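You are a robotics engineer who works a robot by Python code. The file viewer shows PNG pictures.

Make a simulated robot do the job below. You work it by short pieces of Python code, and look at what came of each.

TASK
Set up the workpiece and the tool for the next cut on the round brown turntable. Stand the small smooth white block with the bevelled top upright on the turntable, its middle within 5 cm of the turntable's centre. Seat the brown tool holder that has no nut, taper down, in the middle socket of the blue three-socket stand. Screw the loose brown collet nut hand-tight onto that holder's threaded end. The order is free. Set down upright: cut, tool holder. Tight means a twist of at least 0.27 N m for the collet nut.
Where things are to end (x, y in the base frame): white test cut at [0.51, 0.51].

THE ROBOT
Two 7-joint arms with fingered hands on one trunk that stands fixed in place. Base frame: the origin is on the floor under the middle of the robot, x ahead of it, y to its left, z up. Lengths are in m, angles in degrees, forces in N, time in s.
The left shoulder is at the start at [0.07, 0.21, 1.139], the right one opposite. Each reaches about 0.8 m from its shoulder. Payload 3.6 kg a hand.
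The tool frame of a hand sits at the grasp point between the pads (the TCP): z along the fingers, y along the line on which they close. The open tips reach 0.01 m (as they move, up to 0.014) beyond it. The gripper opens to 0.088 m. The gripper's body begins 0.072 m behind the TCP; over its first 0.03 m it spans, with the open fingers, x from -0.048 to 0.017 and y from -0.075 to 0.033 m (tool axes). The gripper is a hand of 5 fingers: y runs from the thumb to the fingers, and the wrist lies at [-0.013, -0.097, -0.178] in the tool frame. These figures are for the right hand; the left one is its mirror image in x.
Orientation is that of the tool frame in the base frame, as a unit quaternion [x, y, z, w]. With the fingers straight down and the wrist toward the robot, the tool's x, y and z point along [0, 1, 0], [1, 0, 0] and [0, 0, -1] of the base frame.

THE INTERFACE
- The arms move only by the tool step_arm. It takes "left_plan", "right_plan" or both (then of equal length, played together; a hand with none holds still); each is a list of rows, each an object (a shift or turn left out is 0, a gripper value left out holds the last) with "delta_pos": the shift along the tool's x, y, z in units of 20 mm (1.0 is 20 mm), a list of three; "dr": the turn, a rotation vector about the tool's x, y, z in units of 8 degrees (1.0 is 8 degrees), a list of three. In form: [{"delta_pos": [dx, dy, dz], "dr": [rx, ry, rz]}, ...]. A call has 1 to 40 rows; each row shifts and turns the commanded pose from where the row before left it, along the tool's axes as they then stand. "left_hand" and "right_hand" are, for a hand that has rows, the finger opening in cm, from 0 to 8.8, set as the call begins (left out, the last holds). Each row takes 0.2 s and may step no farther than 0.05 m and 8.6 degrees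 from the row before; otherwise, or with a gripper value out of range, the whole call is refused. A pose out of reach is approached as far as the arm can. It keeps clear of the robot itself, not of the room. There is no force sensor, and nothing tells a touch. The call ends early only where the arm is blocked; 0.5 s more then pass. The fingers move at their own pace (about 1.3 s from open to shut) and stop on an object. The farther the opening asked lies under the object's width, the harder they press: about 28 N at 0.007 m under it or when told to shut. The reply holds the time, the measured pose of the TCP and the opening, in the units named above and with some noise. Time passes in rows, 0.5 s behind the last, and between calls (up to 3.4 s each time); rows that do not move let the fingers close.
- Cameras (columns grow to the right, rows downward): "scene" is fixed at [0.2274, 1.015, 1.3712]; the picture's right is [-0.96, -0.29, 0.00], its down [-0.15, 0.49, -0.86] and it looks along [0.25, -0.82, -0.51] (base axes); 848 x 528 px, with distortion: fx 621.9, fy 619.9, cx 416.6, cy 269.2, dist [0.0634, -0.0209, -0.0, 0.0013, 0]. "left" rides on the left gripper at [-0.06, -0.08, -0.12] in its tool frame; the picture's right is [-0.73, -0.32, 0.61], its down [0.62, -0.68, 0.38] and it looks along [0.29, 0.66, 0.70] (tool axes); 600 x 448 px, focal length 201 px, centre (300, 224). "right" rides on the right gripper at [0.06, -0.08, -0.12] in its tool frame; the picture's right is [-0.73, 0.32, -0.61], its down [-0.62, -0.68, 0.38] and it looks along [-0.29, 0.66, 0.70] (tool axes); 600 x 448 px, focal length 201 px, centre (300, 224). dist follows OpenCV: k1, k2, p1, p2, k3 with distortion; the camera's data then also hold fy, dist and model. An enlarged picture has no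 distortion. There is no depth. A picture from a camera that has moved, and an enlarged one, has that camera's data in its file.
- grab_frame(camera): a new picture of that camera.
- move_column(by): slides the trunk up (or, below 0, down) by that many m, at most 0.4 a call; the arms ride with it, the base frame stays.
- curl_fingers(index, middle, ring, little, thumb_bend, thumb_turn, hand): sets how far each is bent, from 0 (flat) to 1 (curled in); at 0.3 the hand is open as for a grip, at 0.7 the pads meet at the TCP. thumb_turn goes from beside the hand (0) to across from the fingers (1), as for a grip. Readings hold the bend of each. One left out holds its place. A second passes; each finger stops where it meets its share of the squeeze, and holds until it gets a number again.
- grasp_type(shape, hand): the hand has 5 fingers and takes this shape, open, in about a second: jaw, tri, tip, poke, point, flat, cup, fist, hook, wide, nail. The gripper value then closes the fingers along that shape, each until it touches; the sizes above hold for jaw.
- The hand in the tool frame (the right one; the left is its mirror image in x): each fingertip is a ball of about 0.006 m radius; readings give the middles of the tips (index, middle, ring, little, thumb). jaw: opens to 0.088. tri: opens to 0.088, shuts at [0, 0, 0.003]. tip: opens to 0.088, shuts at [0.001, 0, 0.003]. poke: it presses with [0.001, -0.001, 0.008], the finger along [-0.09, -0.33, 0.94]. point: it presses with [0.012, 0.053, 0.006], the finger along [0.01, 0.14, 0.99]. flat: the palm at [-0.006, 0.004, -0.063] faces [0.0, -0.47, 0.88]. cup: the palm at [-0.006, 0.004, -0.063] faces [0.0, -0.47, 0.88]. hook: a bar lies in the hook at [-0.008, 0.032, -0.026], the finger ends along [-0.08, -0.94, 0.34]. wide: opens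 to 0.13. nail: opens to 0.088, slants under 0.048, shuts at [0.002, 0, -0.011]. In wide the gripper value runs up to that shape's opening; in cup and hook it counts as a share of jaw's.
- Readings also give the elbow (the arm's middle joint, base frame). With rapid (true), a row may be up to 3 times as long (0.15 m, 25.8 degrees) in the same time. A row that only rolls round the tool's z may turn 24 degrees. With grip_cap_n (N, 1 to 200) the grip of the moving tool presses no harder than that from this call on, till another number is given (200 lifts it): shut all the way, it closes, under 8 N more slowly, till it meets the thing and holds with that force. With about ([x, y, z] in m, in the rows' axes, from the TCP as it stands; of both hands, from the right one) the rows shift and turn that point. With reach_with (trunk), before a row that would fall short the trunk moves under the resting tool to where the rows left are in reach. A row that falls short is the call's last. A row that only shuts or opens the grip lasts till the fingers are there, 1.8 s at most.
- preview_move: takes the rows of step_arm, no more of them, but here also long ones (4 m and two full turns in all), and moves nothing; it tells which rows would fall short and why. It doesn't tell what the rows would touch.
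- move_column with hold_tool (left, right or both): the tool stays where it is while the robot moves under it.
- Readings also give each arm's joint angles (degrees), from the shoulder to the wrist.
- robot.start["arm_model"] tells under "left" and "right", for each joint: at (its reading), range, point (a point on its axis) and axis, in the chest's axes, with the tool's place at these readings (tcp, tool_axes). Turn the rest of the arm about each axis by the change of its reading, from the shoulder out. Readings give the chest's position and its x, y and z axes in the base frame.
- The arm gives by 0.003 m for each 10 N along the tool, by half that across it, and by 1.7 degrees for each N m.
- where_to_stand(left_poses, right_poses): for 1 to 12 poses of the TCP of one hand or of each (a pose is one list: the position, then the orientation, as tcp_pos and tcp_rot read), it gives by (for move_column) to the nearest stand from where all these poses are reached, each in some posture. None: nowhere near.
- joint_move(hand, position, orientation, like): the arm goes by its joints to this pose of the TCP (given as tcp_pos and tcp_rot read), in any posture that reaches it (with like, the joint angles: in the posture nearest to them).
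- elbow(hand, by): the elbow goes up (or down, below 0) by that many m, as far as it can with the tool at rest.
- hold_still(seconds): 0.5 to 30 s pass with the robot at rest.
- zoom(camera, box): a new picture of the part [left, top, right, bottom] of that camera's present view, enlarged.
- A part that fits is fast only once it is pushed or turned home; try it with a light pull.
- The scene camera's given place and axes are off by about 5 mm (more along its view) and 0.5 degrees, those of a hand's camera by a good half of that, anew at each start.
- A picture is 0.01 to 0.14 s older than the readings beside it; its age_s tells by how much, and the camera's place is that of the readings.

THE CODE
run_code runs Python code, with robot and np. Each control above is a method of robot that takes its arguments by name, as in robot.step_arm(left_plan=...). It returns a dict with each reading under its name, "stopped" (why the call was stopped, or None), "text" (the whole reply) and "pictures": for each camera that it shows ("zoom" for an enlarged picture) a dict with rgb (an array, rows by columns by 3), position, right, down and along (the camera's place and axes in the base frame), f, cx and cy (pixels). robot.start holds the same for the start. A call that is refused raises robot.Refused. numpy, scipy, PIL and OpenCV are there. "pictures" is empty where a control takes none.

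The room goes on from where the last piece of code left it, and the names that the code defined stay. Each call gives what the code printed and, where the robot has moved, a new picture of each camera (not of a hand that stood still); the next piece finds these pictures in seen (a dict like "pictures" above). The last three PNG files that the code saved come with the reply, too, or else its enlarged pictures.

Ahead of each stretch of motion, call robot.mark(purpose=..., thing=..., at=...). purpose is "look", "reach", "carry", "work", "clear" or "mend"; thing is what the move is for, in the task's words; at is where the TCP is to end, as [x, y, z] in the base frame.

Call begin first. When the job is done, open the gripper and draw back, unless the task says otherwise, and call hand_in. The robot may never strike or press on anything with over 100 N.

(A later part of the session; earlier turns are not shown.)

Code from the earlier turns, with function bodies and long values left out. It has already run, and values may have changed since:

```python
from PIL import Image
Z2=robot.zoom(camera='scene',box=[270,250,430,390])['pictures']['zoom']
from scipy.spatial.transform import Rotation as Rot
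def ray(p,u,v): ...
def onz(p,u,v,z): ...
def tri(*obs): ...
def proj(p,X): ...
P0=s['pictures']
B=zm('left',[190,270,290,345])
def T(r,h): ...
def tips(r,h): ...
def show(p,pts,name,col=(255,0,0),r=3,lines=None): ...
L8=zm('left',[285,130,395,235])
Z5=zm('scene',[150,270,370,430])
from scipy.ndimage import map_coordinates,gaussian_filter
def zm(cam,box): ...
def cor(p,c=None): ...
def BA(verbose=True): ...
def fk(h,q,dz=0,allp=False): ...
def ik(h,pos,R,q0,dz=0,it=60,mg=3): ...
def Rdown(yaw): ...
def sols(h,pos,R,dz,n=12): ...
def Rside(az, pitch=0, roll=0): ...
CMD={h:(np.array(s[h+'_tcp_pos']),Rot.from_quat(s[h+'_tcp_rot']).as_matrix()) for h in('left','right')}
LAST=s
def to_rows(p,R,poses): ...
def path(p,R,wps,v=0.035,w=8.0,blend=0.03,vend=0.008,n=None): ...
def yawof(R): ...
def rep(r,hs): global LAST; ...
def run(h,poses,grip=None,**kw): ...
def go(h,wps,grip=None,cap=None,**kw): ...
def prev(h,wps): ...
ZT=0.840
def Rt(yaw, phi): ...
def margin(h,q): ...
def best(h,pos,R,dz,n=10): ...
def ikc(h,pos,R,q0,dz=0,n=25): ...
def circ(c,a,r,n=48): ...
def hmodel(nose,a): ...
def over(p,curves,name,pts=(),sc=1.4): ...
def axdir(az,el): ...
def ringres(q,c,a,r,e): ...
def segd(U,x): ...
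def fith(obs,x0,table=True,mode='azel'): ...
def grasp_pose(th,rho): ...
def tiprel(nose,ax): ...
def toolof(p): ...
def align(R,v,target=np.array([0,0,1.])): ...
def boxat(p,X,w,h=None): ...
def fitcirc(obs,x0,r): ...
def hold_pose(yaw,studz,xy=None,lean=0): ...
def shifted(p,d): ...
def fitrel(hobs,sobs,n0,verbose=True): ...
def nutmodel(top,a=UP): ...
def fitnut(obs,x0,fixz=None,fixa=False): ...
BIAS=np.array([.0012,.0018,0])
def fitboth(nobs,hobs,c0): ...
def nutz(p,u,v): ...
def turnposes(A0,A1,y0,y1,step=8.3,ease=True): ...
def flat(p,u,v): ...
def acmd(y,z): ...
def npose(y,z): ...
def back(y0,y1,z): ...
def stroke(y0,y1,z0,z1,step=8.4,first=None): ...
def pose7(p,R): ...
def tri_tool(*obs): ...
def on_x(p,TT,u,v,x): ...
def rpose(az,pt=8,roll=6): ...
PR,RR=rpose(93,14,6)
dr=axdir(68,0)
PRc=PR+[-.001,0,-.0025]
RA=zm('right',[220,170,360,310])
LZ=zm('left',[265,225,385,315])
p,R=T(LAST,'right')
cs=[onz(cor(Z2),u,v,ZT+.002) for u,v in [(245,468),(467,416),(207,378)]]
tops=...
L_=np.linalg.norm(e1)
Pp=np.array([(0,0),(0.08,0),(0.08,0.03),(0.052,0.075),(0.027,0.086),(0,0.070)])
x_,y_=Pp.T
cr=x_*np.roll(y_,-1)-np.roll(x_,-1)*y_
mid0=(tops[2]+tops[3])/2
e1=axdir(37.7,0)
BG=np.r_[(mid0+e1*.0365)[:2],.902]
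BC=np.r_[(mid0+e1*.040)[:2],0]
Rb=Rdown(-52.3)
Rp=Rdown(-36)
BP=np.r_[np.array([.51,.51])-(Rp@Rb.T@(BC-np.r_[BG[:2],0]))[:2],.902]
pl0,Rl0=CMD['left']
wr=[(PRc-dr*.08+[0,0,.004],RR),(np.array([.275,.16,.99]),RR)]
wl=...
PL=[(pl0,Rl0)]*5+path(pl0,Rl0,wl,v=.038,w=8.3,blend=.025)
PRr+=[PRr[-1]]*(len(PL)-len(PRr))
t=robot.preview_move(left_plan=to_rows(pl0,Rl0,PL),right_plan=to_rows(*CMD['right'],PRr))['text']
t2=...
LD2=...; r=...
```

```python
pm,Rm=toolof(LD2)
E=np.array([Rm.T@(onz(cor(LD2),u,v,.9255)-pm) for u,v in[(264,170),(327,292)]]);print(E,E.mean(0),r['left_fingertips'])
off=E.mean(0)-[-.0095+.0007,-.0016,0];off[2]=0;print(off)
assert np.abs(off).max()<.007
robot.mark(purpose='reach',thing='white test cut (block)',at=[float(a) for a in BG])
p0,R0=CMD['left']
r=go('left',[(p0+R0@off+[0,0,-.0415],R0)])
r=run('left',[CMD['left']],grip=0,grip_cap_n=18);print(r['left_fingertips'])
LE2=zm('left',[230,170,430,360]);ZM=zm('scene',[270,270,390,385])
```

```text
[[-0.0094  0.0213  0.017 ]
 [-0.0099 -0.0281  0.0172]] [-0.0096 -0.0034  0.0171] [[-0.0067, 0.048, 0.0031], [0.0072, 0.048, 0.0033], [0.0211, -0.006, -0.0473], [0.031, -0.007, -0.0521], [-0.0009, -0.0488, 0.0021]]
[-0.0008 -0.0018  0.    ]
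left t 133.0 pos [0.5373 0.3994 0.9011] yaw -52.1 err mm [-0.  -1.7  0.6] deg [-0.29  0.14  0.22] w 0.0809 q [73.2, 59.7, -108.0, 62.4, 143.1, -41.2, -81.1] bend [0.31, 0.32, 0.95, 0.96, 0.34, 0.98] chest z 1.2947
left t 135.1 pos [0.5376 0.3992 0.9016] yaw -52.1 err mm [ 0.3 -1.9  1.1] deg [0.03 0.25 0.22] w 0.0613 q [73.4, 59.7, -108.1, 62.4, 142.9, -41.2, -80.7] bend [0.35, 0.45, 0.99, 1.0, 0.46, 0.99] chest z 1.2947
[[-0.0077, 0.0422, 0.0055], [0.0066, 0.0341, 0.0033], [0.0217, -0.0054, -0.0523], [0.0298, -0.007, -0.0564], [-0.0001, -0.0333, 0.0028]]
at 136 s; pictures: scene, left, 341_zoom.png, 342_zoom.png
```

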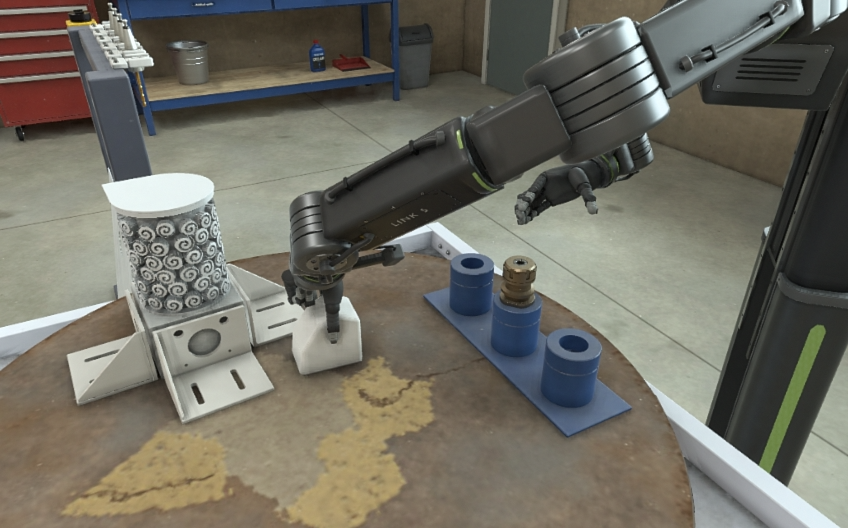

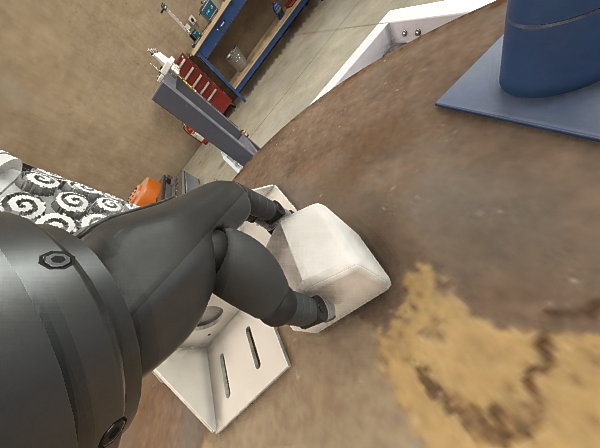

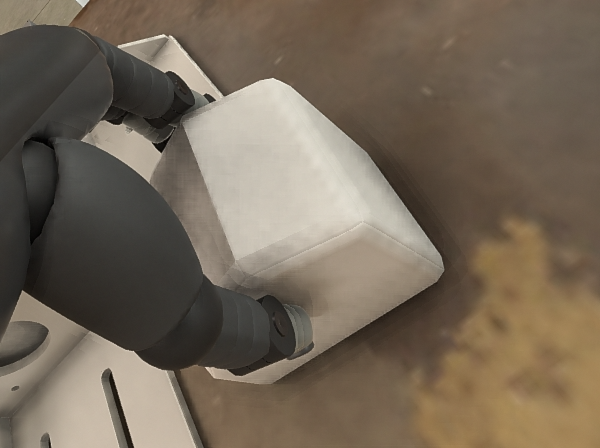

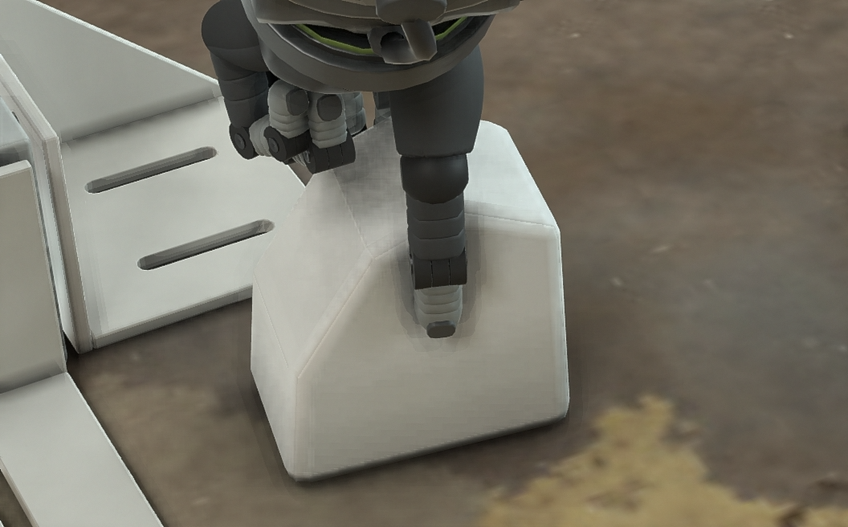

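```python
robot.mark(purpose='carry',thing='white test cut (block)',at=[float(a) for a in BP])
pB,R0=CMD['left']
r=run('left',[(pB+d,R0) for d in np.array([[0,0,.003],[-.0005,.001,.008],[-.002,.003,.012]])]);print(r['left_fingertips'])
LE3=zm('left',[230,170,430,360]);ZM2=zm('scene',[270,270,390,385])
```

```text
left t 137.8 pos [0.535  0.4032 0.9122] yaw -52.2 err mm [-0.3 -0.9 -0.3] deg [-0.18  0.18  0.11] w 0.0604 q [74.9, 61.4, -108.2, 64.5, 141.4, -41.8, -79.3] bend [0.36, 0.44, 1.0, 1.0, 0.47, 0.99] chest z 1.2943
[[-0.0071, 0.041, 0.0054], [0.0075, 0.0332, 0.0034], [0.0212, -0.0039, -0.0552], [0.0312, -0.0046, -0.0589], [-0.0001, -0.0333, 0.0028]]
at 139 s; pictures: scene, left, 345_zoom.png, 346_zoom.png
```

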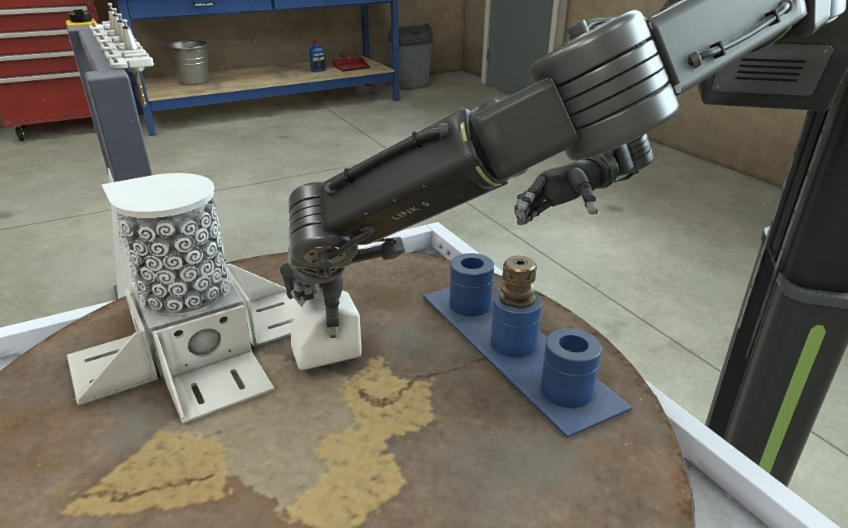

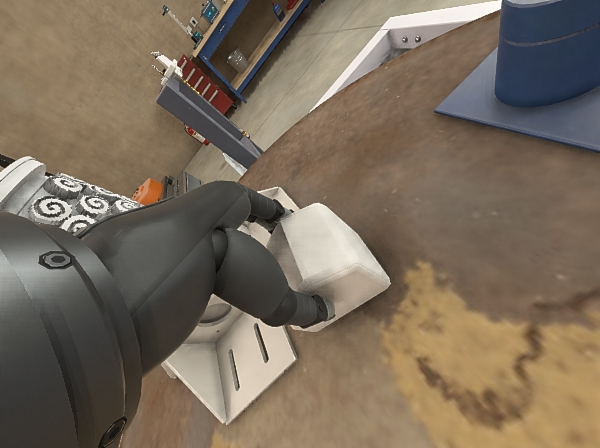

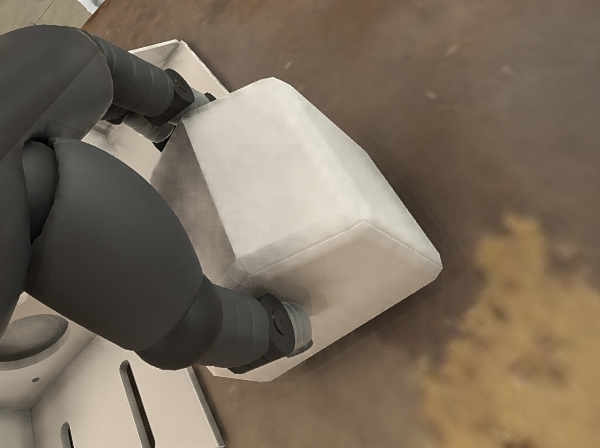

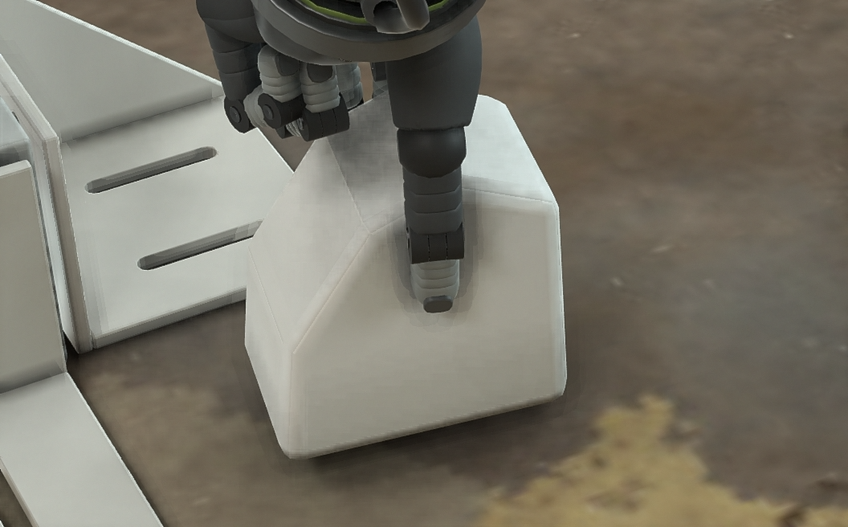

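```python
pe=np.r_[BP[:2]+[0,.002],pB[2]-.0012]
r=go('left',[(pB+[-.01,.02,.026],Rdown(-49)),(pe+[.001,-.003,.024],Rp),(pe,Rp)],v=.025,blend=.015,vend=.003);print(r['left_fingertips'])
LE4=zm('left',[230,170,430,360]);ZM3=zm('scene',[230,310,390,460])
```

```text
left t 142.9 pos [0.5079 0.5089 0.9014] yaw -36.1 err mm [-0.  -0.3  2.1] deg [ 0.15  0.21 -0.1 ] w 0.0579 q [63.1, 66.9, -95.9, 54.2, 143.6, -42.6, -79.6] bend [0.36, 0.44, 1.0, 1.0, 0.48, 0.99] chest z 1.2968
[[-0.0071, 0.041, 0.0054], [0.0079, 0.0356, 0.0044], [0.0212, -0.0039, -0.0552], [0.0312, -0.0046, -0.0589], [0.0005, -0.0324, 0.0036]]
at 144 s; pictures: scene, left, 349_zoom.png, 350_zoom.png
```

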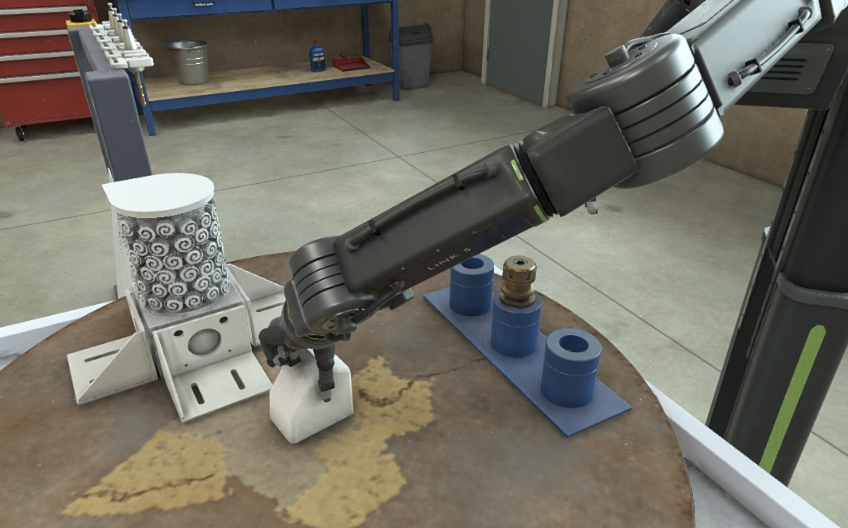

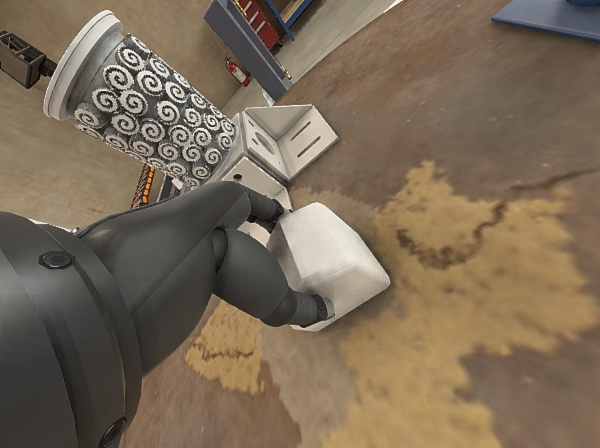

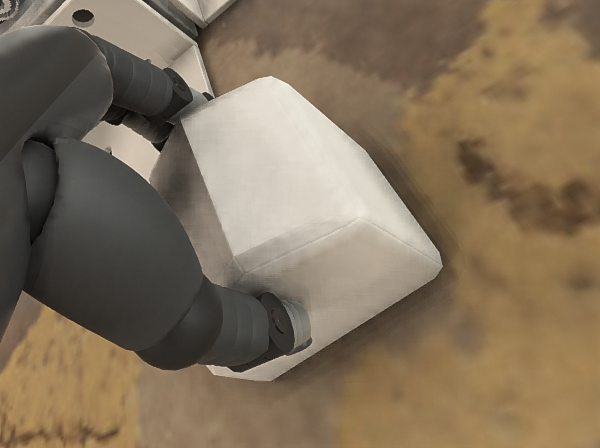

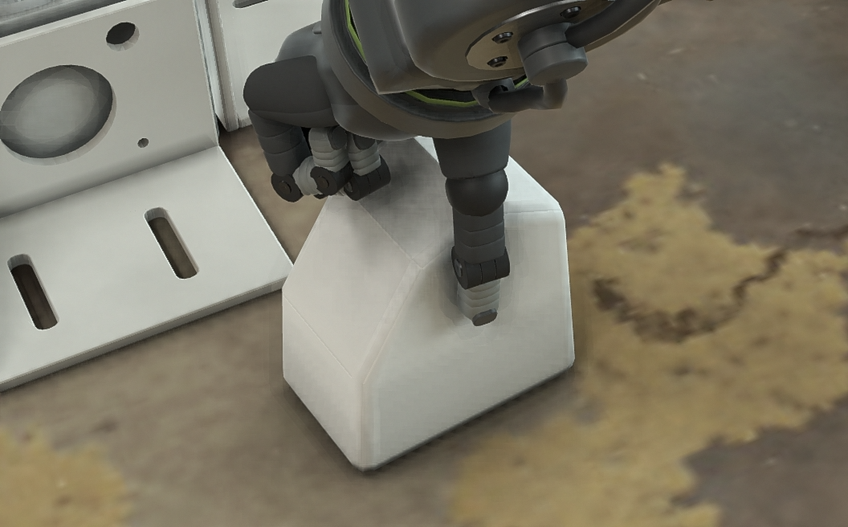

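```python
p0,R0=CMD['left'];pend=np.array([.455,.50,1.06])
robot.mark(purpose='clear',thing='white test cut (block)',at=[float(a) for a in pend])
poses=[(p0,R0)]*3+path(p0,R0,[(p0+[0,0,.065],R0),(pend,Rdown(-30))],blend=.02)
t=robot.preview_move(left_plan=to_rows(p0,R0,poses))['text'];print(t.split('\n')[0])
assert 'short' not in t
r=run('left',poses,grip=8.8)
ZN=zm('scene',[230,310,390,460]);ZO=zm('scene',[484,240,552,315]);LF2=zm('left',[270,220,440,360])
```

```text
every row is in reach
left t 152.2 pos [0.4551 0.5008 1.0623] yaw -29.9 err mm [0.1 0.8 2.3] deg [0.14 0.21 0.1 ] w 0.0799 q [81.1, 91.5, -91.1, 89.3, 114.8, -50.4, -42.9] bend [0.3, 0.31, 0.95, 0.97, 0.36, 0.97] chest z 1.2961
at 153 s; pictures: scene, left, 354_zoom.png, 355_zoom.png, 356_zoom.png
```

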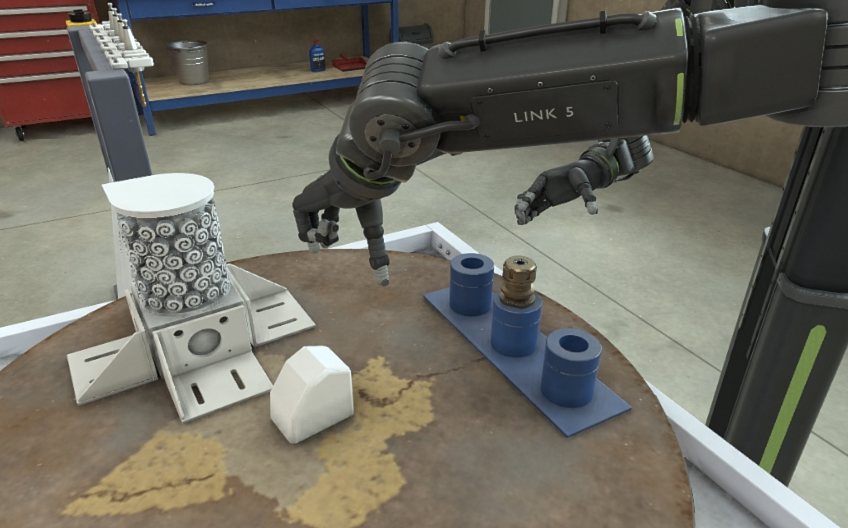

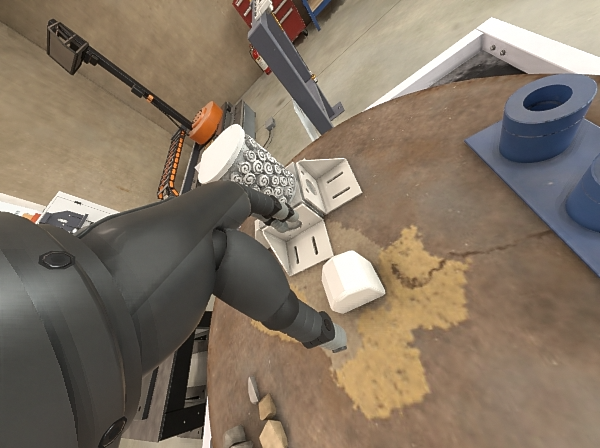

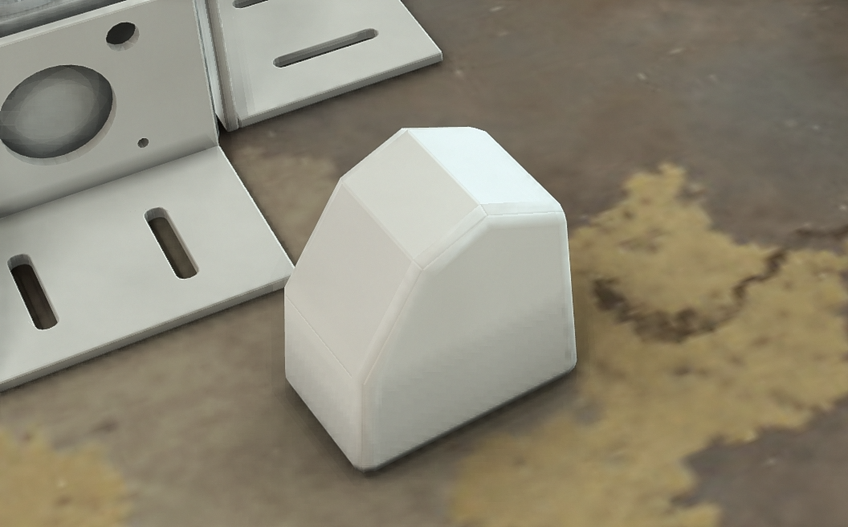

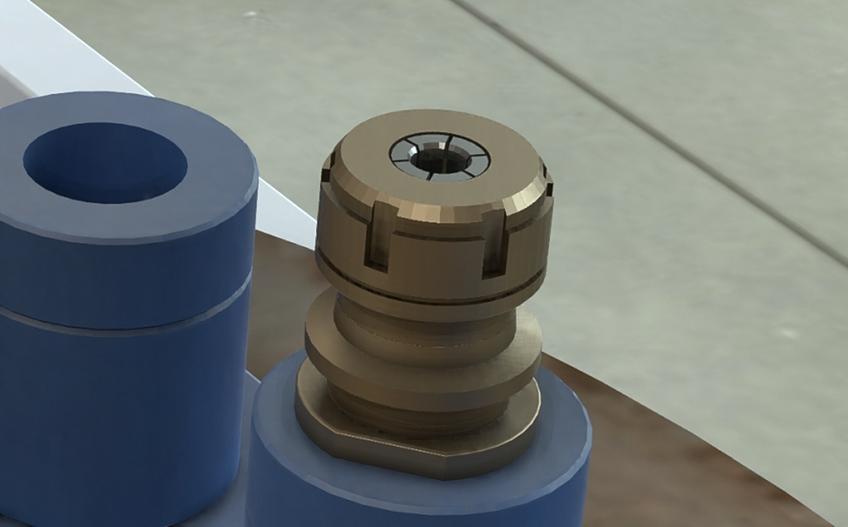

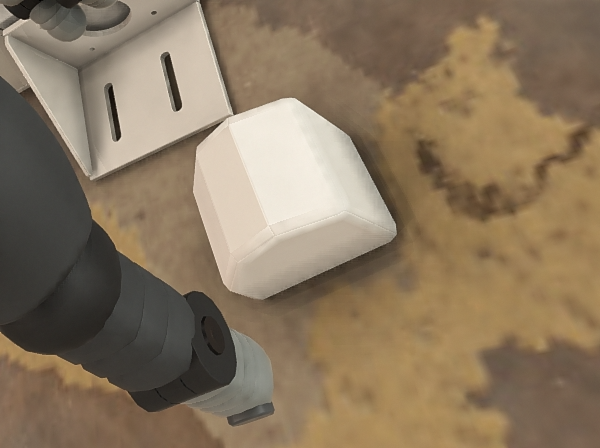

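```python
a_,b_=[onz(cor(ZN),u,v,ZT+.002) for u,v in[(286,377),(577,367)]];print('block middle',(a_+b_)/2)
B['cam']='left';print('stones at start',[onz(cor(B),u,v,ZT+.015).round(3) for u,v in[(317,265),(210,252),(205,192)]])
pl=seen['left']|{'cam':'left'};print('stones now',[onz(cor(pl),u,v,ZT+.015).round(3) for u,v in[(273,436),(236,436),(268,407),(253,390)]])
d=np.abs(gaussian_filter(seen['scene']['rgb'].astype(float)-P0['scene']['rgb'].astype(float),(1,1,0))).max(2)
Image.fromarray(np.clip(d*4,0,255).astype(np.uint8)).save('d.png')
```

```text
block middle [0.5124 0.5113 0.842 ]
stones at start [array([0.516, 0.783, 0.855]), array([0.557, 0.853, 0.855]), array([0.588, 0.853, 0.855])]
stones now [array([0.52 , 0.779, 0.855]), array([0.582, 0.846, 0.855]), array([0.551, 0.762, 0.855]), array([0.595, 0.771, 0.855])]
at 153 s; pictures: d.png
```

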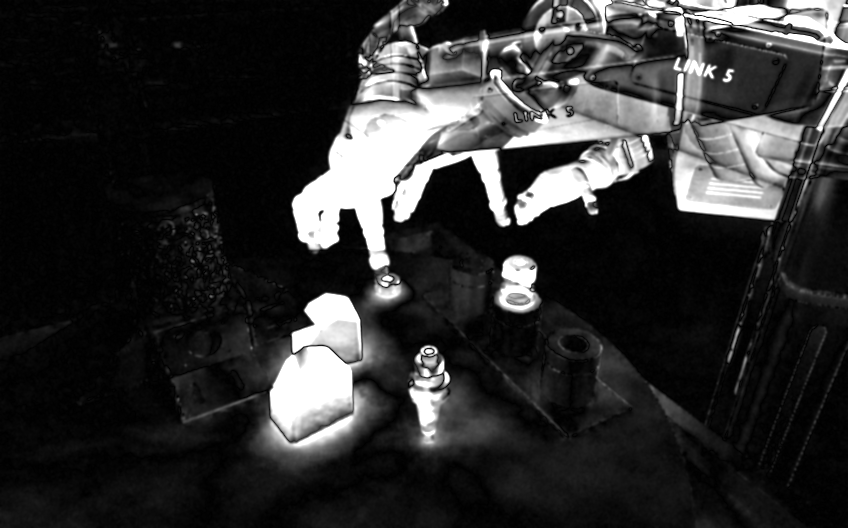

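Request:
hand_in()

```text
Handed in.
```

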